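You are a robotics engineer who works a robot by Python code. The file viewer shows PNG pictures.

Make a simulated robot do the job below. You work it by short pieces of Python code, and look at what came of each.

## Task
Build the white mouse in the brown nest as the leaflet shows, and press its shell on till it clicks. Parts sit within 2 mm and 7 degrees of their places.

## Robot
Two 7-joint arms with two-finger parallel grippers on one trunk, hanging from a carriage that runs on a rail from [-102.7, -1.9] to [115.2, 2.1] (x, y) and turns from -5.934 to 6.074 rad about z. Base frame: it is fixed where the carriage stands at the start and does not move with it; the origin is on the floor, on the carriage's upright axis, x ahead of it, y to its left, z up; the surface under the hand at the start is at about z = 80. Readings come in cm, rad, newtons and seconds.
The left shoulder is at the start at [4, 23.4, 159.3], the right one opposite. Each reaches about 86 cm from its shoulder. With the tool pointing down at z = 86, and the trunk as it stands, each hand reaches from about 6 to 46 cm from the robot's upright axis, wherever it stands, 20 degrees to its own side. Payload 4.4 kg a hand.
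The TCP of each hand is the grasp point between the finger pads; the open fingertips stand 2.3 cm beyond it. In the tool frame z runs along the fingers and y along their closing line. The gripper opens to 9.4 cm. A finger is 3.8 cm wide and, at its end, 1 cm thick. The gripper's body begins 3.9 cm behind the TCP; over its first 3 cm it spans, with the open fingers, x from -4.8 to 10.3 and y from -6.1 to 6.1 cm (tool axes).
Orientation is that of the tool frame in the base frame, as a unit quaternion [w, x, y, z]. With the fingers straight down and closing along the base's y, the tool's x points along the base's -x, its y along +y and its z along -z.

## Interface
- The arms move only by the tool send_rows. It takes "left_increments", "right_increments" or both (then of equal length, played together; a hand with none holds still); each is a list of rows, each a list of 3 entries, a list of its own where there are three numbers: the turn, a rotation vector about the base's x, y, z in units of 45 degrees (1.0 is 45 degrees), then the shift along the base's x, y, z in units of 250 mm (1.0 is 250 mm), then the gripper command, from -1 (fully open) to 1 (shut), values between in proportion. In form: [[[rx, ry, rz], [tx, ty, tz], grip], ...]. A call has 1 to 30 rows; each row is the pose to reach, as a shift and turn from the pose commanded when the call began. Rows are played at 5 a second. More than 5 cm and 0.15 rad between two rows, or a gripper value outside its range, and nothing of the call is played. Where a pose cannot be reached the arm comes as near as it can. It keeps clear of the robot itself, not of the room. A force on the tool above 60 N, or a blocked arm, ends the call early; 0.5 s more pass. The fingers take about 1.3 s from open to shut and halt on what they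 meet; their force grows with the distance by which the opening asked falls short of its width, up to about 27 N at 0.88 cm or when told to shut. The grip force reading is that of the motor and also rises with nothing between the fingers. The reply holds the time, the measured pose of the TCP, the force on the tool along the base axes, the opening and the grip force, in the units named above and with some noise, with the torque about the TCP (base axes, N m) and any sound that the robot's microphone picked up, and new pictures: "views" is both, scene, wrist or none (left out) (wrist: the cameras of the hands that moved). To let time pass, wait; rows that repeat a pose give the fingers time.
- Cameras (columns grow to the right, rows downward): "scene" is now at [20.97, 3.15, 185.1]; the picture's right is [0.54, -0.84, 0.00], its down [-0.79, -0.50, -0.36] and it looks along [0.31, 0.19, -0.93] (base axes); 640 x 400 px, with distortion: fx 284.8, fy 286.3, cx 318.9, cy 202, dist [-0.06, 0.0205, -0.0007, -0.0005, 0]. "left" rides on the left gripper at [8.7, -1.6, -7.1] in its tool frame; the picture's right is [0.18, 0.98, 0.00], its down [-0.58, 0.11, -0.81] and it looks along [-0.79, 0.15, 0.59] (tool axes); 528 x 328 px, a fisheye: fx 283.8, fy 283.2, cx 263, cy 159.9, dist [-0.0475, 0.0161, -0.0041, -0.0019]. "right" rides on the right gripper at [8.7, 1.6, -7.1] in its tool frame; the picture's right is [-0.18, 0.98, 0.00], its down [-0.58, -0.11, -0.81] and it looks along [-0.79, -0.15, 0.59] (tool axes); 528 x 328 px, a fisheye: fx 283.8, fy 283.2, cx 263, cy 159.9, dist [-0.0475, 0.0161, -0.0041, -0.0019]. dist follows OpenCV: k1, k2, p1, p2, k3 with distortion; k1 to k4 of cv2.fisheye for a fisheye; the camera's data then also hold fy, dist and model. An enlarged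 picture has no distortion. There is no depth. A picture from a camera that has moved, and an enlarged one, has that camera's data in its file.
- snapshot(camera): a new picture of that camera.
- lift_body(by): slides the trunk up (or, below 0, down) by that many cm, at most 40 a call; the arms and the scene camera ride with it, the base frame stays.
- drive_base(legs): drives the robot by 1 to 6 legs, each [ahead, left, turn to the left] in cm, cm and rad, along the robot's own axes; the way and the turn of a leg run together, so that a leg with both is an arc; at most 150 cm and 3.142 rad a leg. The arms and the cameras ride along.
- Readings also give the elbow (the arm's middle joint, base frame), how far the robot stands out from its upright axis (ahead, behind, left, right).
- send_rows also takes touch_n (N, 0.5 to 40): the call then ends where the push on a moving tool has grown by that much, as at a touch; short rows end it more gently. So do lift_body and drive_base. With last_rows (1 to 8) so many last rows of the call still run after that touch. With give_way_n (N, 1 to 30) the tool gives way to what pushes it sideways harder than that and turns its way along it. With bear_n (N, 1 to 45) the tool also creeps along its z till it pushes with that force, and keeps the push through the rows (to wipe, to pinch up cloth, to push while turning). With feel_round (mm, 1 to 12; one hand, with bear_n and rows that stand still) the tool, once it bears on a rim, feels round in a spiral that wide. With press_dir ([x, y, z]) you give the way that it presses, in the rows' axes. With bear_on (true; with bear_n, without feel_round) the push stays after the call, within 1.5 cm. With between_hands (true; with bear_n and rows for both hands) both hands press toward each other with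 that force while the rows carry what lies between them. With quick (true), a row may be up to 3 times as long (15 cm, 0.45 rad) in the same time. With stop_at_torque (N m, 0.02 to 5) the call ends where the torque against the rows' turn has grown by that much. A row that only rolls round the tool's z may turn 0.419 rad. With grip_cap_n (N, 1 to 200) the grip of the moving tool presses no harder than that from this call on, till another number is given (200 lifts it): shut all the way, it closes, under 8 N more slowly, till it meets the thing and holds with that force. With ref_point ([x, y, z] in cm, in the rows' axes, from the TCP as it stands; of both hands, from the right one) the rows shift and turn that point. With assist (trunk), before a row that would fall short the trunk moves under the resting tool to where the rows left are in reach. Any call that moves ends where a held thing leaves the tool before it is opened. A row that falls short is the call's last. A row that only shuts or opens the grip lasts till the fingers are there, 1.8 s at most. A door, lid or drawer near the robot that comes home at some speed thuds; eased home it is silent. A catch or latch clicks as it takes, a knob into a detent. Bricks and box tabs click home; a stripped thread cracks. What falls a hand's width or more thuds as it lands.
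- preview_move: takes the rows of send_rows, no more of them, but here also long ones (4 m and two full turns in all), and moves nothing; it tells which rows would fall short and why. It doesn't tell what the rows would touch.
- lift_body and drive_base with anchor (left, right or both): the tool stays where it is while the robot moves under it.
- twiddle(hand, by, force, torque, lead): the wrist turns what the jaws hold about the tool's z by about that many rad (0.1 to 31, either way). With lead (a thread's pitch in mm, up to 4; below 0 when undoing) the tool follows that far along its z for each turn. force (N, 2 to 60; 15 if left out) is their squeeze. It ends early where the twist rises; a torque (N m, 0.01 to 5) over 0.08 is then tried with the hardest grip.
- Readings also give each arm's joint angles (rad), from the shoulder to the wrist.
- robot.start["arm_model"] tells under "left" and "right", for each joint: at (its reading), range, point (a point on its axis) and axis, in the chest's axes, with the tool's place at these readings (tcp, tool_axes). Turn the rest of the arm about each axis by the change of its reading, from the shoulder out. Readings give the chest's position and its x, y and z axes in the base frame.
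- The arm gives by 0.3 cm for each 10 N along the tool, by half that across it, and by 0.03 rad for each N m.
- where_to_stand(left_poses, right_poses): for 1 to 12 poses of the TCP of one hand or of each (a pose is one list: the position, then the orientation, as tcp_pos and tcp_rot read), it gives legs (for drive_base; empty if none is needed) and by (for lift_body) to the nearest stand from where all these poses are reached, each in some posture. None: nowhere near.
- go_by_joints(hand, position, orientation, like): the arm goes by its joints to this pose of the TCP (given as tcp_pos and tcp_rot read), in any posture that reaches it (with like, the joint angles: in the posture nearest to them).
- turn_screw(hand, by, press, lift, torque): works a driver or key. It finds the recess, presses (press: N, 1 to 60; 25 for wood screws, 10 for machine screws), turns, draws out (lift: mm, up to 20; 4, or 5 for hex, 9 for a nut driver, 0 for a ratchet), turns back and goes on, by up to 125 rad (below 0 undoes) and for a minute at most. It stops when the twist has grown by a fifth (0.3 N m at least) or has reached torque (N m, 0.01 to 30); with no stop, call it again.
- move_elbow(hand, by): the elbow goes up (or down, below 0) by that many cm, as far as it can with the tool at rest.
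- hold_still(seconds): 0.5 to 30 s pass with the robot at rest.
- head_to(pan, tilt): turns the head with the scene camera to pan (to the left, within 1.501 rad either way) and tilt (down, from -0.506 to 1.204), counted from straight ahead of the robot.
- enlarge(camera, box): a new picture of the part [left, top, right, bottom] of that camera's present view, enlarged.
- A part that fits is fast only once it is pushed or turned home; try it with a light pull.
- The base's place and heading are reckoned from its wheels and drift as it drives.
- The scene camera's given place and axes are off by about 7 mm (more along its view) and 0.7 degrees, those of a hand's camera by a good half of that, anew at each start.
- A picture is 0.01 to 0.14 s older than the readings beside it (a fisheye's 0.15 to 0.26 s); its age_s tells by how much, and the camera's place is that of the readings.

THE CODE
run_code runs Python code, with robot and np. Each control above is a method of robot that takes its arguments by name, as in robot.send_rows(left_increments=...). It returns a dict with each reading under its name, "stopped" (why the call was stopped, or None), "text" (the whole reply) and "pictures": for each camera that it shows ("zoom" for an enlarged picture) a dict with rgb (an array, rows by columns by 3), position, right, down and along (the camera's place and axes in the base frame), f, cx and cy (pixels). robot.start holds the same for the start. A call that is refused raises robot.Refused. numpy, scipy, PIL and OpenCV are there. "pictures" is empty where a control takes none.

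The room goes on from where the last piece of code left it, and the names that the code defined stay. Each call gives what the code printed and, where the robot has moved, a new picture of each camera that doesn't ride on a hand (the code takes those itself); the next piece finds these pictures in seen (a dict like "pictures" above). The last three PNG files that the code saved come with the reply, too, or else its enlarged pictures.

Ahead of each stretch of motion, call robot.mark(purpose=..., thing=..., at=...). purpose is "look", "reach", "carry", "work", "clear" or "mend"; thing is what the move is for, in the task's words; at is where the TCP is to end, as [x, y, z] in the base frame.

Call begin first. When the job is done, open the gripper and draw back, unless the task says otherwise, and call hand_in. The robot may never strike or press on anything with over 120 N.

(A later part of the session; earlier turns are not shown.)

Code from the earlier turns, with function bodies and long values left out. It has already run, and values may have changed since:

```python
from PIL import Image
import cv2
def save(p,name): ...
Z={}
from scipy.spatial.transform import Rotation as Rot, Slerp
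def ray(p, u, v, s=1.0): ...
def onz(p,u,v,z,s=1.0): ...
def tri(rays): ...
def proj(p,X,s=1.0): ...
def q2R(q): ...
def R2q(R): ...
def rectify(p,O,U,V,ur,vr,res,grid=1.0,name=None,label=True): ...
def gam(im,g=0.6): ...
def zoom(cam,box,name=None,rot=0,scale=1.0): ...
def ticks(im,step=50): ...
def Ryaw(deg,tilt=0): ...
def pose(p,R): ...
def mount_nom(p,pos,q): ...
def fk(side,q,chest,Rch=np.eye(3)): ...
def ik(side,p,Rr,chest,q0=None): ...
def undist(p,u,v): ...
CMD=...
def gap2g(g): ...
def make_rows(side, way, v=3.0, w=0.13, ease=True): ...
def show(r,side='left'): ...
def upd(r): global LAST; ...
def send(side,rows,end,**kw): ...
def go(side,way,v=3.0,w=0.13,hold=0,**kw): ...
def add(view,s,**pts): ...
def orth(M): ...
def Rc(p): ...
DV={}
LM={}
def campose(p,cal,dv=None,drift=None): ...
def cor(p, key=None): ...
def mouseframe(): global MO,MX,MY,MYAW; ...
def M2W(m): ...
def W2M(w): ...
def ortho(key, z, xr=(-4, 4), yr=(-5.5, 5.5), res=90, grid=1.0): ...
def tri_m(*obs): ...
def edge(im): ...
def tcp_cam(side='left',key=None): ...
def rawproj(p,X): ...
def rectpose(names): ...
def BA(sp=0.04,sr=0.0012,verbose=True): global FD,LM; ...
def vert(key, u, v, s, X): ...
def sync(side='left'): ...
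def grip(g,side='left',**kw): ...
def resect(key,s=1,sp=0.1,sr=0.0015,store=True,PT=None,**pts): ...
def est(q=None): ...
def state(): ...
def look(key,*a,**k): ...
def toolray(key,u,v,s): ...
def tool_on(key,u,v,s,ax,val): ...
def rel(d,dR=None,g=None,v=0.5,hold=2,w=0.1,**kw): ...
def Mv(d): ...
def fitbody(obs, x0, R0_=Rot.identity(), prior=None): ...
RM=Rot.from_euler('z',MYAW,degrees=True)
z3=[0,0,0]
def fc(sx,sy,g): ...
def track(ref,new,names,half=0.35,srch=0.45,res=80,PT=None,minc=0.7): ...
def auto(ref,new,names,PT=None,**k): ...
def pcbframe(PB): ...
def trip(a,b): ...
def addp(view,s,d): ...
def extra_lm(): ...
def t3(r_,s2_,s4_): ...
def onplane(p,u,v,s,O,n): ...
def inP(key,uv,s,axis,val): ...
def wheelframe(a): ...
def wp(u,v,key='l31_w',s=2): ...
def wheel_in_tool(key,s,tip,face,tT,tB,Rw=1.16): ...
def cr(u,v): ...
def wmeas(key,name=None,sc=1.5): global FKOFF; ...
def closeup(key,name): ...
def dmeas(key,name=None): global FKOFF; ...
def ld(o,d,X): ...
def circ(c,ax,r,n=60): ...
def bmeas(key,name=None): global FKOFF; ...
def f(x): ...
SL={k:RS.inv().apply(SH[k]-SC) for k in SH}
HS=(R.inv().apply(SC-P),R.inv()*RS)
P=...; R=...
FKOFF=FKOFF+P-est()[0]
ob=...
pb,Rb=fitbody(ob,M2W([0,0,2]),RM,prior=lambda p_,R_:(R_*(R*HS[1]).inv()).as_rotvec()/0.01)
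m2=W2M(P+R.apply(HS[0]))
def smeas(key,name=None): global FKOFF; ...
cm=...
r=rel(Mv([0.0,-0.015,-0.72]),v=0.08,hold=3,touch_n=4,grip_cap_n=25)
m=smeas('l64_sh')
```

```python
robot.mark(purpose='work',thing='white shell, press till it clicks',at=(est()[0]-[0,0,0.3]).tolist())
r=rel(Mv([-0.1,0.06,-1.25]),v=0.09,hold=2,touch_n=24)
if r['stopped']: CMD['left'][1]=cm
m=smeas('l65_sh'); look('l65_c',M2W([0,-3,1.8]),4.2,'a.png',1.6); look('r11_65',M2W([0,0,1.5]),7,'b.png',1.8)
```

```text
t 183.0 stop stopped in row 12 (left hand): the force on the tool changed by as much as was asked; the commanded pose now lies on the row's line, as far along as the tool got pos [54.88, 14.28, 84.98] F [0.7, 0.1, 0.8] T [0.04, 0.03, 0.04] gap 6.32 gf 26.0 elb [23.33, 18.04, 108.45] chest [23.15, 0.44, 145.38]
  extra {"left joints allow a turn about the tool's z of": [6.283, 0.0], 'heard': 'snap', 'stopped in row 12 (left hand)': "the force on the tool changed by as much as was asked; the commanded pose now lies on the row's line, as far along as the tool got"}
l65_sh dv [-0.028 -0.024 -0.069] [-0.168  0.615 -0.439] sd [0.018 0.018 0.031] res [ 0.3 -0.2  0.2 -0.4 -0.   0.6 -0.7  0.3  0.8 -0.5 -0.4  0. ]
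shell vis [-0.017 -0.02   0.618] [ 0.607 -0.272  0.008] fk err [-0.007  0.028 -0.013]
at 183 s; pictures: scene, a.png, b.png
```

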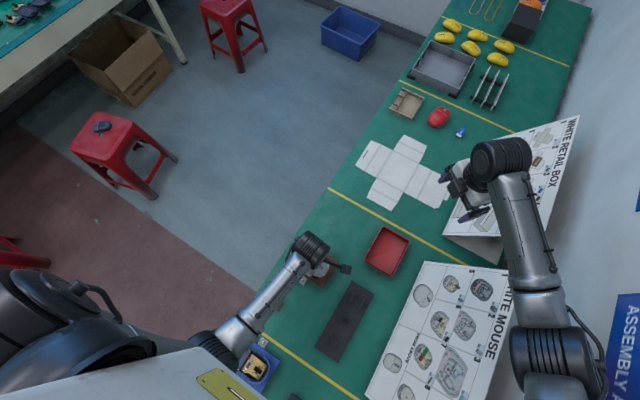

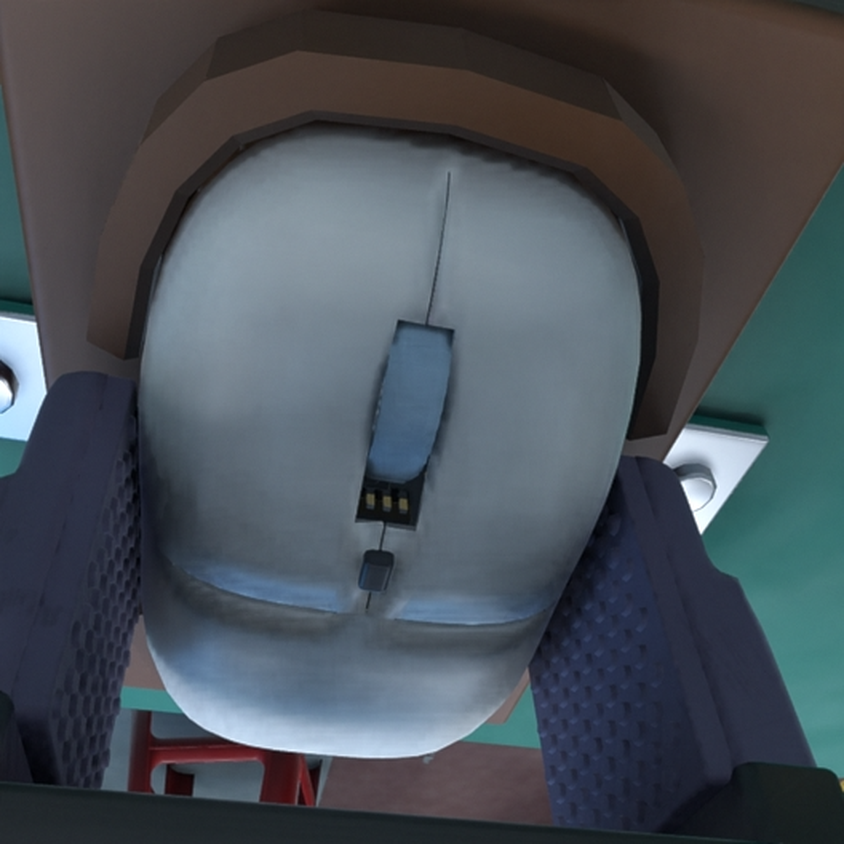

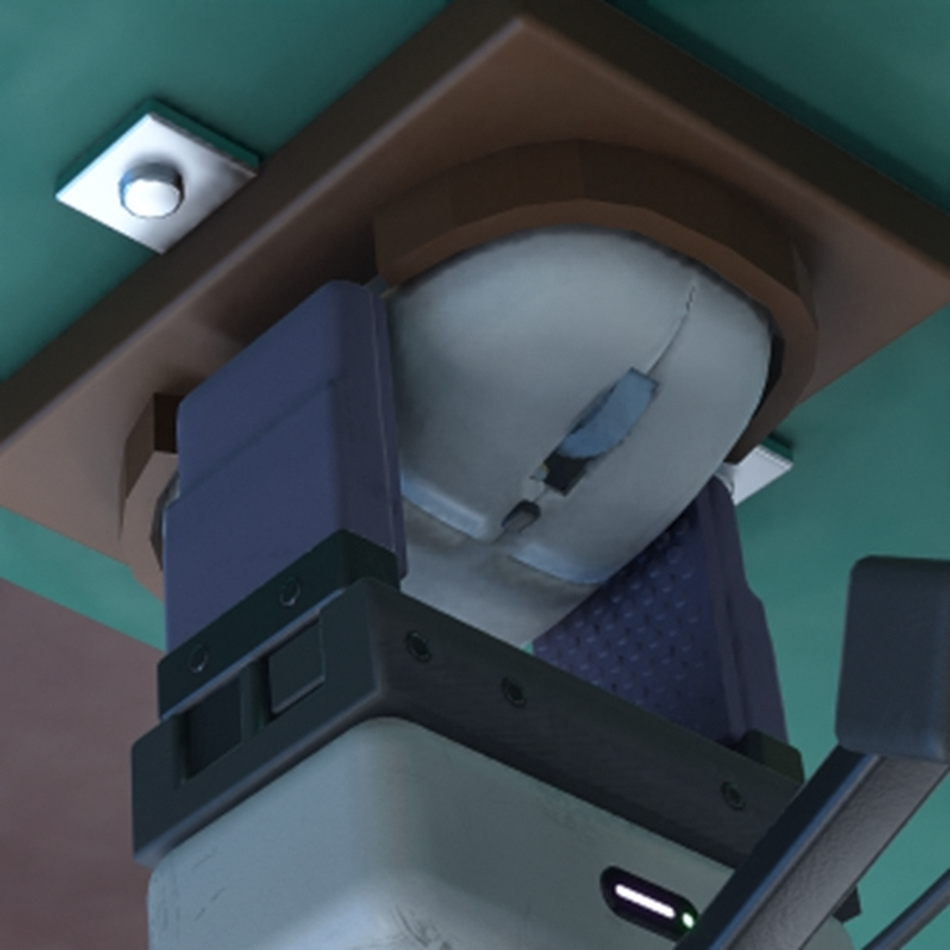

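```python
DV['r12']=np.zeros(6); look('r12_a',M2W([0,0,1.5]),7); auto('r11_62','r12_a',['tLB','tLF','nBL','nFL','nv1'],half=0.45)
ob=[('l65_c',1.6,SL[k],uv) for k,uv in dict(a=(398,319),b=(455,329),c=(416,529),d=(356,520),btn=(374,576),e=(367,611)).items()]+[('r12_a',1.8,SL[k],uv) for k,uv in dict(a=(633,367),b=(659,381),c=(565,495),d=(531,476),btn=(520,518)).items()]
pb,Rb=fitbody(ob,M2W([0,0,0.6]),RM); print(W2M(pb),(RM.inv()*Rb).as_euler('xyz',degrees=True))
# base's side wall seen from the right camera before the shell went on, and now
A=rectify(cor('r10_n'),M2W([3.2,0,0]),MY,[0,0,-1],(-3.5,3.5),(-1.6,0.6),140,0.5)
B=rectify(cor('r12_a'),M2W([3.2,0,0]),MY,[0,0,-1],(-3.5,3.5),(-1.6,0.6),140,0.5)
C=rectify(cor('l48_d'),M2W([-3.2,0,0]),MY,[0,0,-1],(-3.5,3.5),(-1.6,0.6),140,0.5)
Image.fromarray(gam(np.vstack([A,B,C]),0.7)).save('a.png')
```

```text
lost nFL 0.7
r12_a dv [-0.042 -0.004 -0.048] [-0.196 -0.08   0.957] sd [0.068 0.064 0.071] res [-0.1  0.2 -0.1  0.   0.9 -0.1 -0.6 -0.1]
res [ 0.6  0.5 -0.1 -0.5 -0.9  0.3 -0.3  0.2  1.  -1.4 -0.5  0.5 -1.3 -0.1  0.6  0.5 -0.   0.1 -0.3  0.2  0.9 -0.1]
[-0.003 -0.004  0.559] [ 1.118 -0.273 -0.262]
at 183 s; pictures: a.png
```

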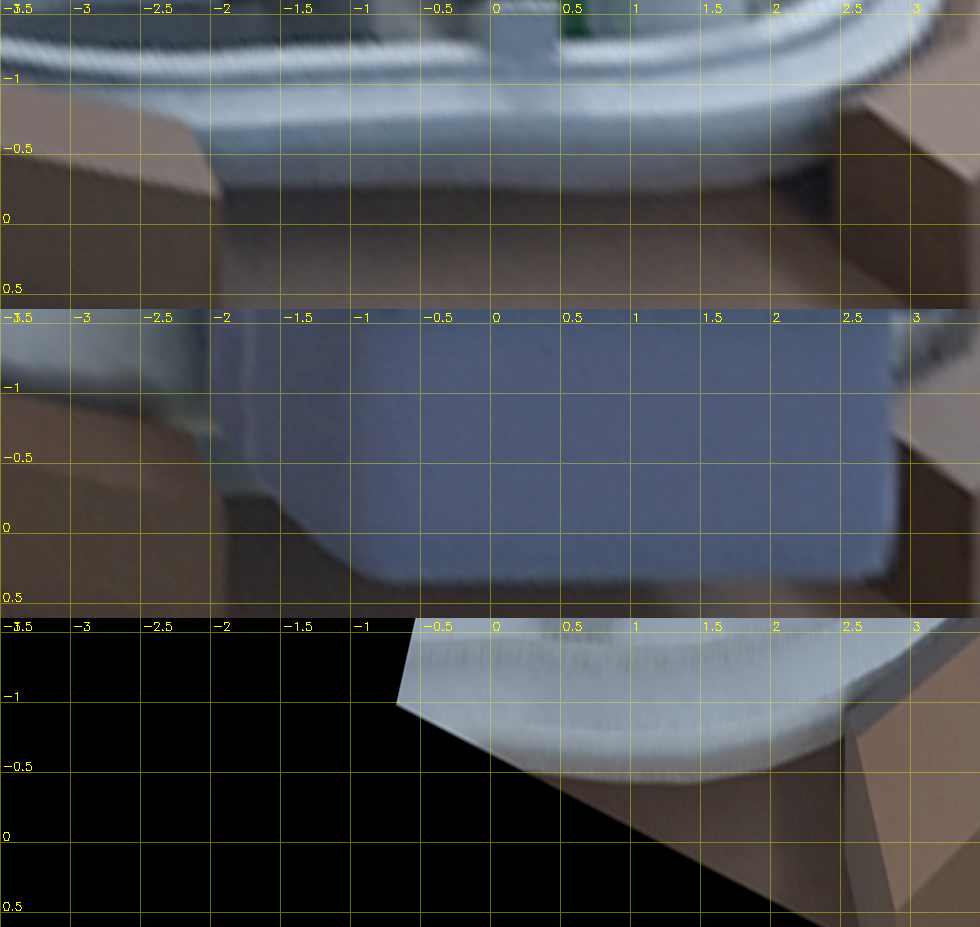

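```python
robot.mark(purpose='work',thing='white shell, light pull to check it',at=(est()[0]+[0,0,0.35]).tolist())
r=rel([0,0,0.38],v=0.1,hold=4,touch_n=4)
if r['stopped']: CMD['left'][1]=cm
m=smeas('l66_sh'); look('r12_b',M2W([0,0,1.5]),7)
im=np.vstack([np.hstack([cv2.resize(gam(Z[k]['rgb'][y0:y0+80,x0:x0+80],0.6),None,fx=6,fy=6,interpolation=cv2.INTER_CUBIC) for k in('r12_a','r12_b')]) for x0,y0 in((175,125),(55,225))]); Image.fromarray(im).save('a.png')
look('l66_c',M2W([0,-3,1.8]),4.2,'b.png',1.6)
```

```text
t 184.9 stop None pos [54.94, 14.29, 85.22] F [2.5, 0.7, -1.6] T [0.06, -0.05, 0.07] gap 6.32 gf 26.0 elb [23.09, 17.73, 108.23] chest [23.16, 0.45, 145.4]
  extra {'left_mean force': [2.19, 1.39, -1.06], 'right_mean force': [-0.13, -0.15, -0.09], "left joints allow a turn about the tool's z of": [6.283, 0.0]}
l66_sh dv [ 0.011 -0.06   0.071] [-0.243  0.582 -0.282] sd [0.019 0.019 0.031] res [-0.  -0.3 -0.1 -0.5  0.7  0.6 -0.3  0.2 -0.   0.  -0.  -0.1]
shell vis [-0.03  -0.011  0.842] [ 0.361 -0.202  0.151] fk err [-0.019 -0.003 -0.048]
at 185 s; pictures: scene, a.png, b.png
```

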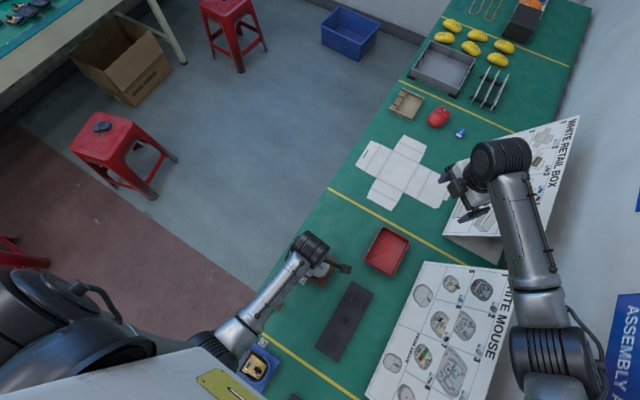

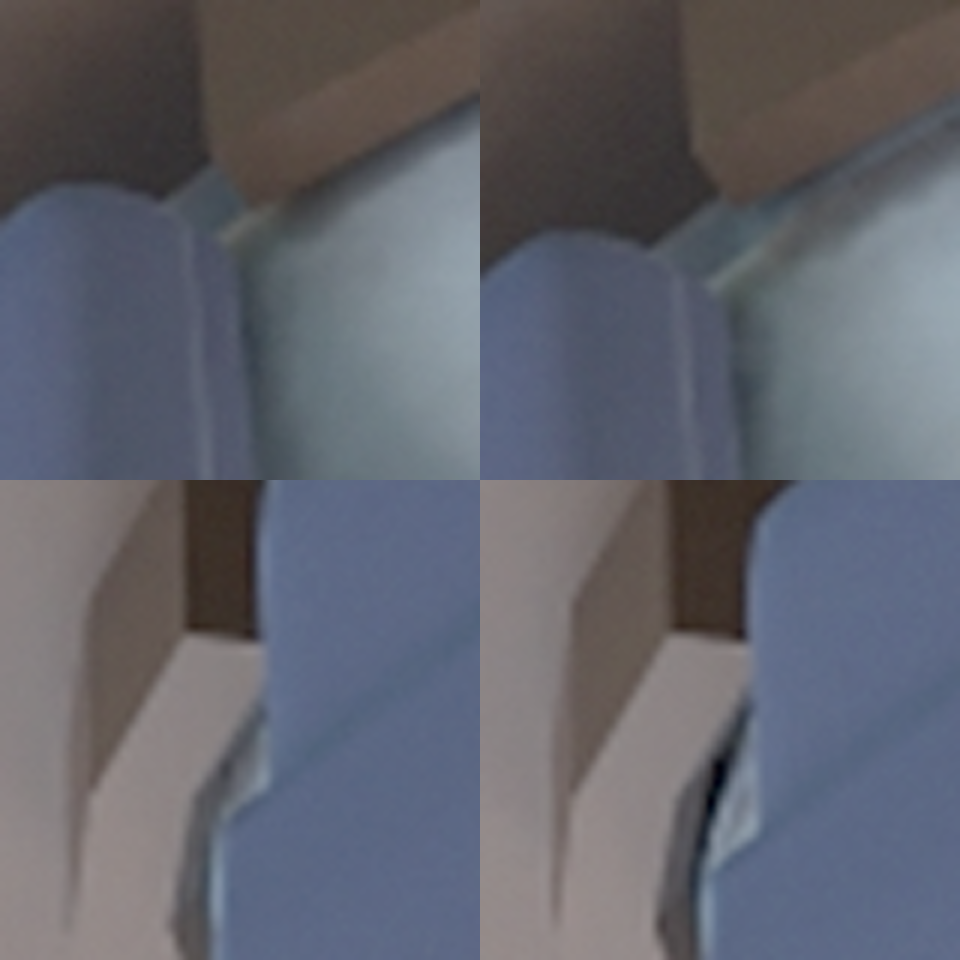

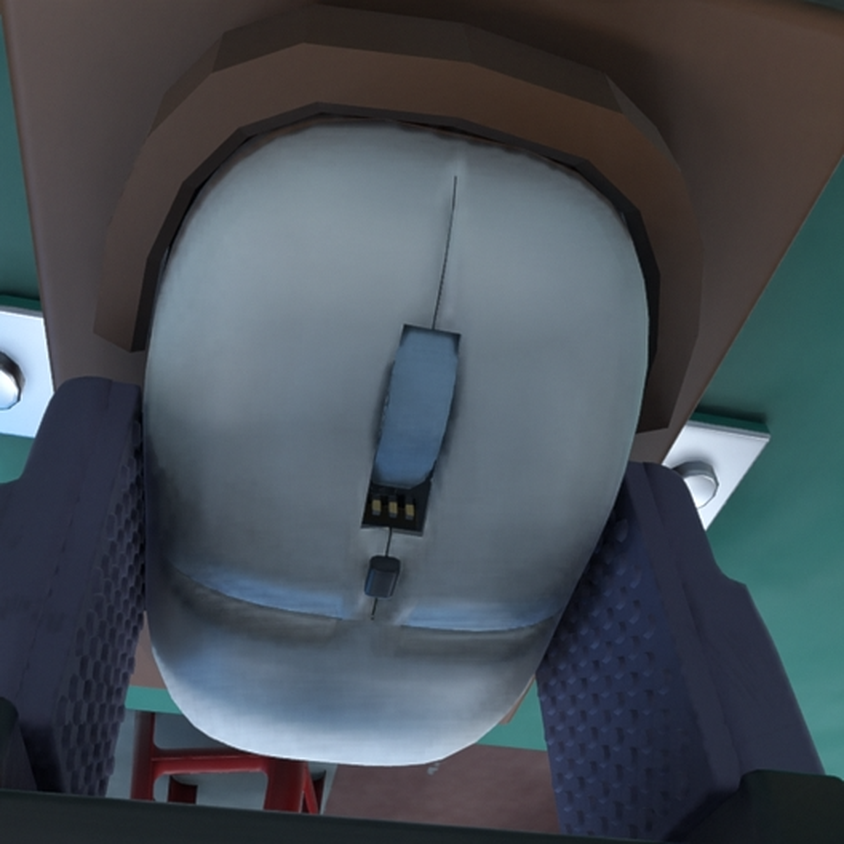

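```python
robot.mark(purpose='carry',thing='white mouse, back down in the nest',at=(est()[0]-[0,0,0.25]).tolist())
r=rel(Mv([0.05,0.035,-0.42]),v=0.1,hold=2,touch_n=5)
if r['stopped']: CMD['left'][1]=cm
m=smeas('l67_sh')
if m[2]<0.68:
    p,Rr_,_=CMD['left']; fin=p+[3,6,12]
    robot.mark(purpose='clear',thing='white mouse',at=fin.tolist())
    rows,end=make_rows('left',[(p+[0,0,4.5],Rr_,-1),(fin,Ryaw(60),-1)],v=1.6)
    r=send('left',[[z3,z3,-1.0]]+rows+[rows[-1]]*2,end,grip_cap_n=200)
    look('l68_f',M2W([0,0,1.5]),8,'a.png',1.8); look('r13_f',M2W([0,0,1.5]),7.5,'b.png',2); look('s9_f',[50,4,80],28,'c.png',2)
```

```text
t 186.8 stop None pos [54.89, 14.37, 84.82] F [0.1, 0.2, 3.1] T [0.11, 0.0, -0.01] gap 6.32 gf 26.2 elb [23.1, 17.96, 108.87] chest [23.13, 0.45, 145.4]
  extra {'left_mean force': [0.42, 0.78, 2.93], 'right_mean force': [-0.43, -0.06, -0.29], "left joints allow a turn about the tool's z of": [6.283, 0.0]}
l67_sh dv [-0.023  0.024 -0.043] [-0.065  0.489 -0.904] sd [0.018 0.018 0.031] res [ 0.3 -0.3  0.1 -0.6 -0.4  0.7  0.2  0.4  0.3 -0.6 -0.6  0.3]
shell vis [-0.037 -0.027  0.616] [ 0.404 -0.138  0.031] fk err [ 0.036 -0.073  0.086]
t 190.6 stop None pos [57.84, 20.23, 96.81] F [-0.6, -0.2, 0.9] T [0.0, 0.02, 0.0] gap 9.4 gf 0.0 elb [25.84, 25.75, 108.18] chest [23.13, 0.44, 145.43]
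  extra {'left_mean force': [-0.15, -0.04, 0.0], 'right_mean force': [-0.04, 0.15, 0.19], "left joints allow a turn about the tool's z of": [5.76, -0.873]}
at 191 s; pictures: scene, a.png, b.png, c.png
```

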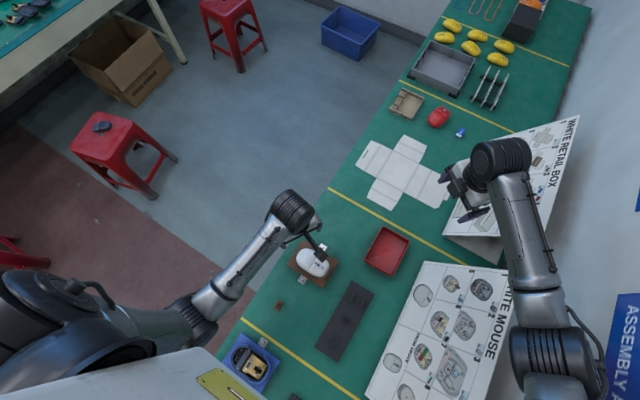

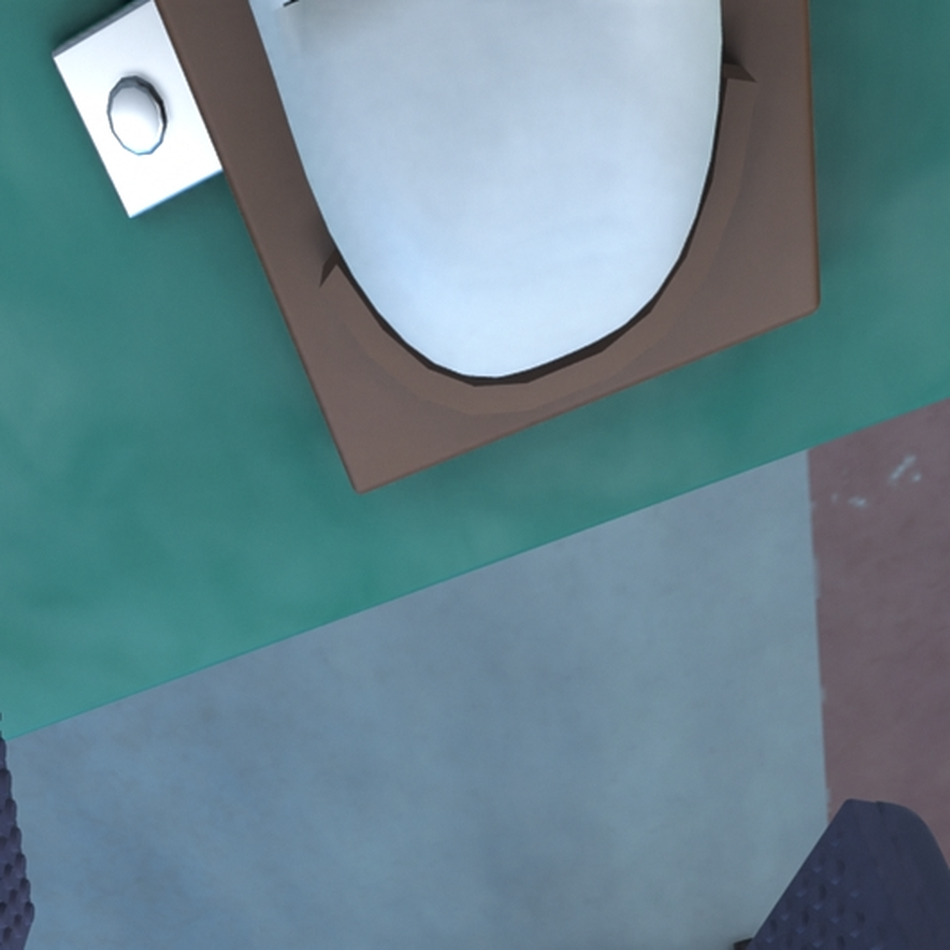

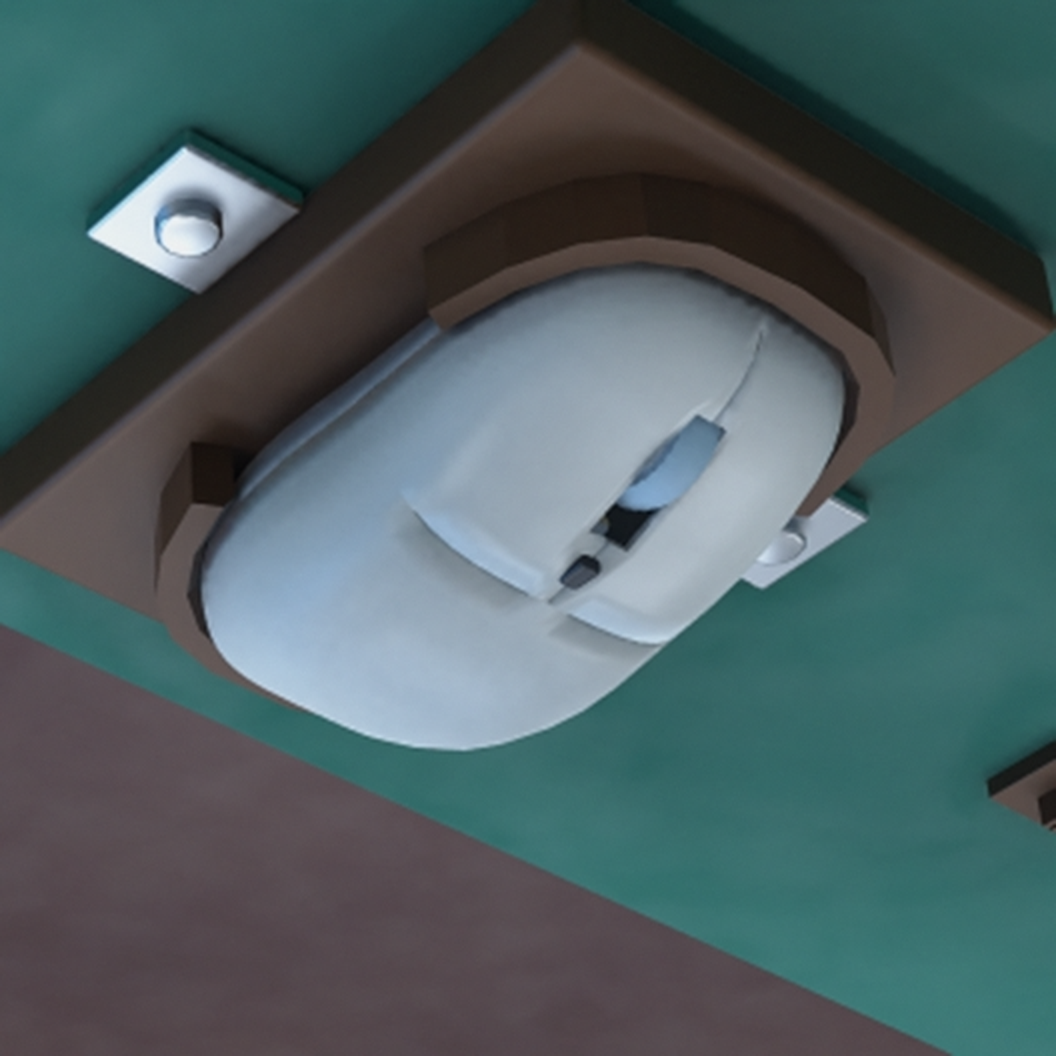

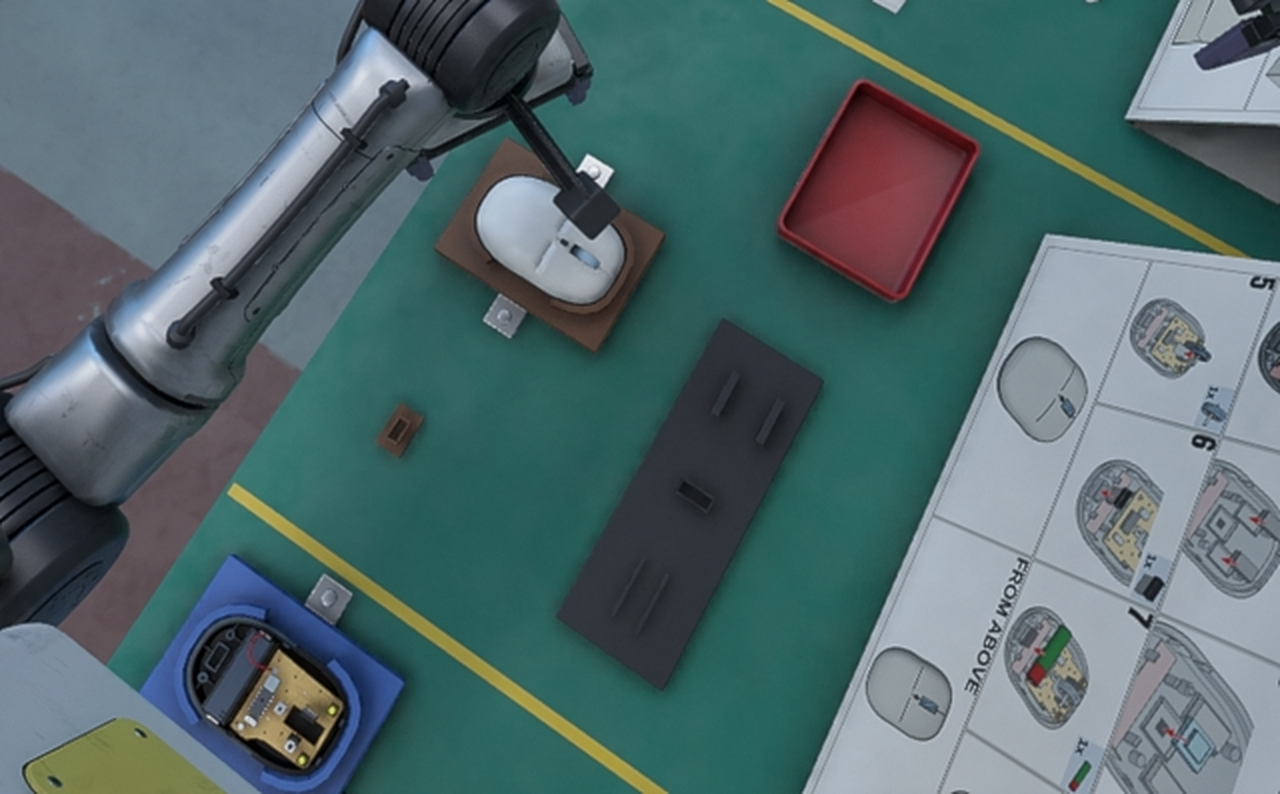

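```python
r = robot.snapshot(camera="scene")
from PIL import Image
Image.fromarray(r["pictures"]["scene"]["rgb"]).resize((1280,800)).save("final_scene.png")
r2 = robot.snapshot(camera="left")
Image.fromarray(r2["pictures"]["left"]["rgb"]).resize((1056,656)).save("final_left.png")
print(r["text"][:1500])
```

```text
taken
at 191 s; pictures: final_scene.png, final_left.png
```

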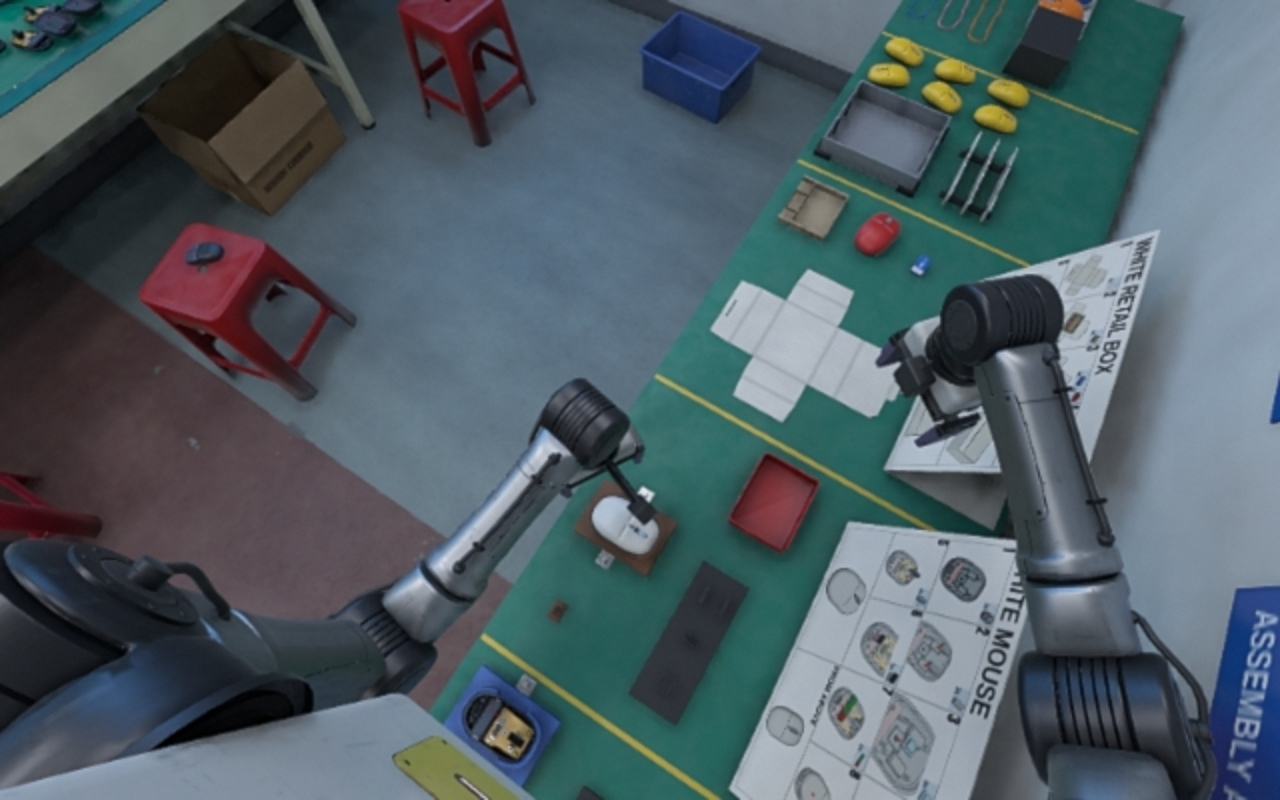

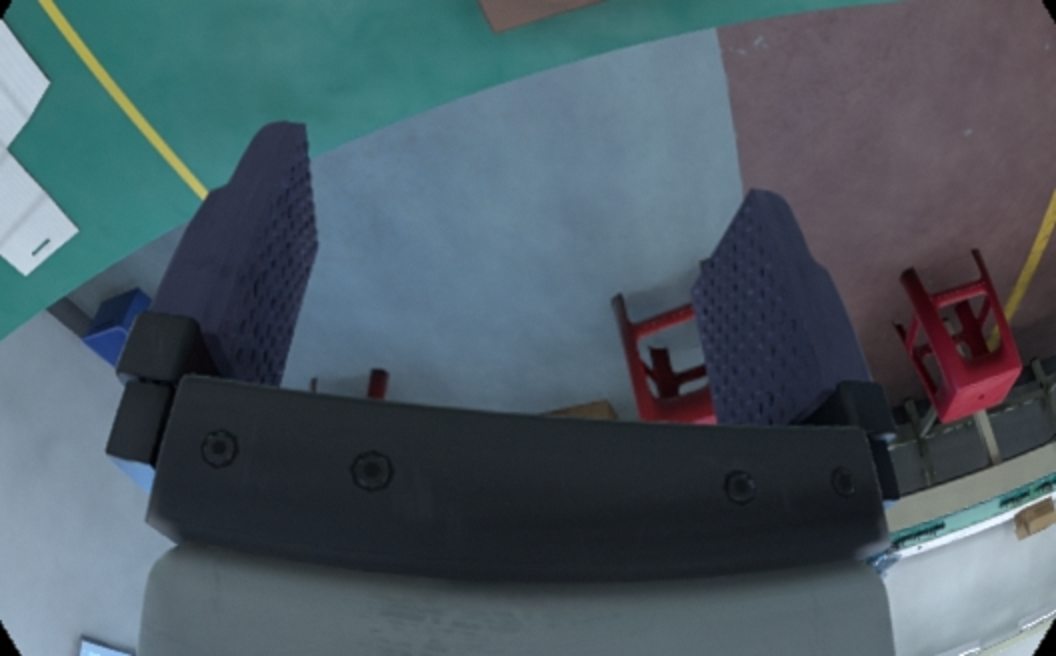

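Request:
hand_in()

```text
Handed in.
```

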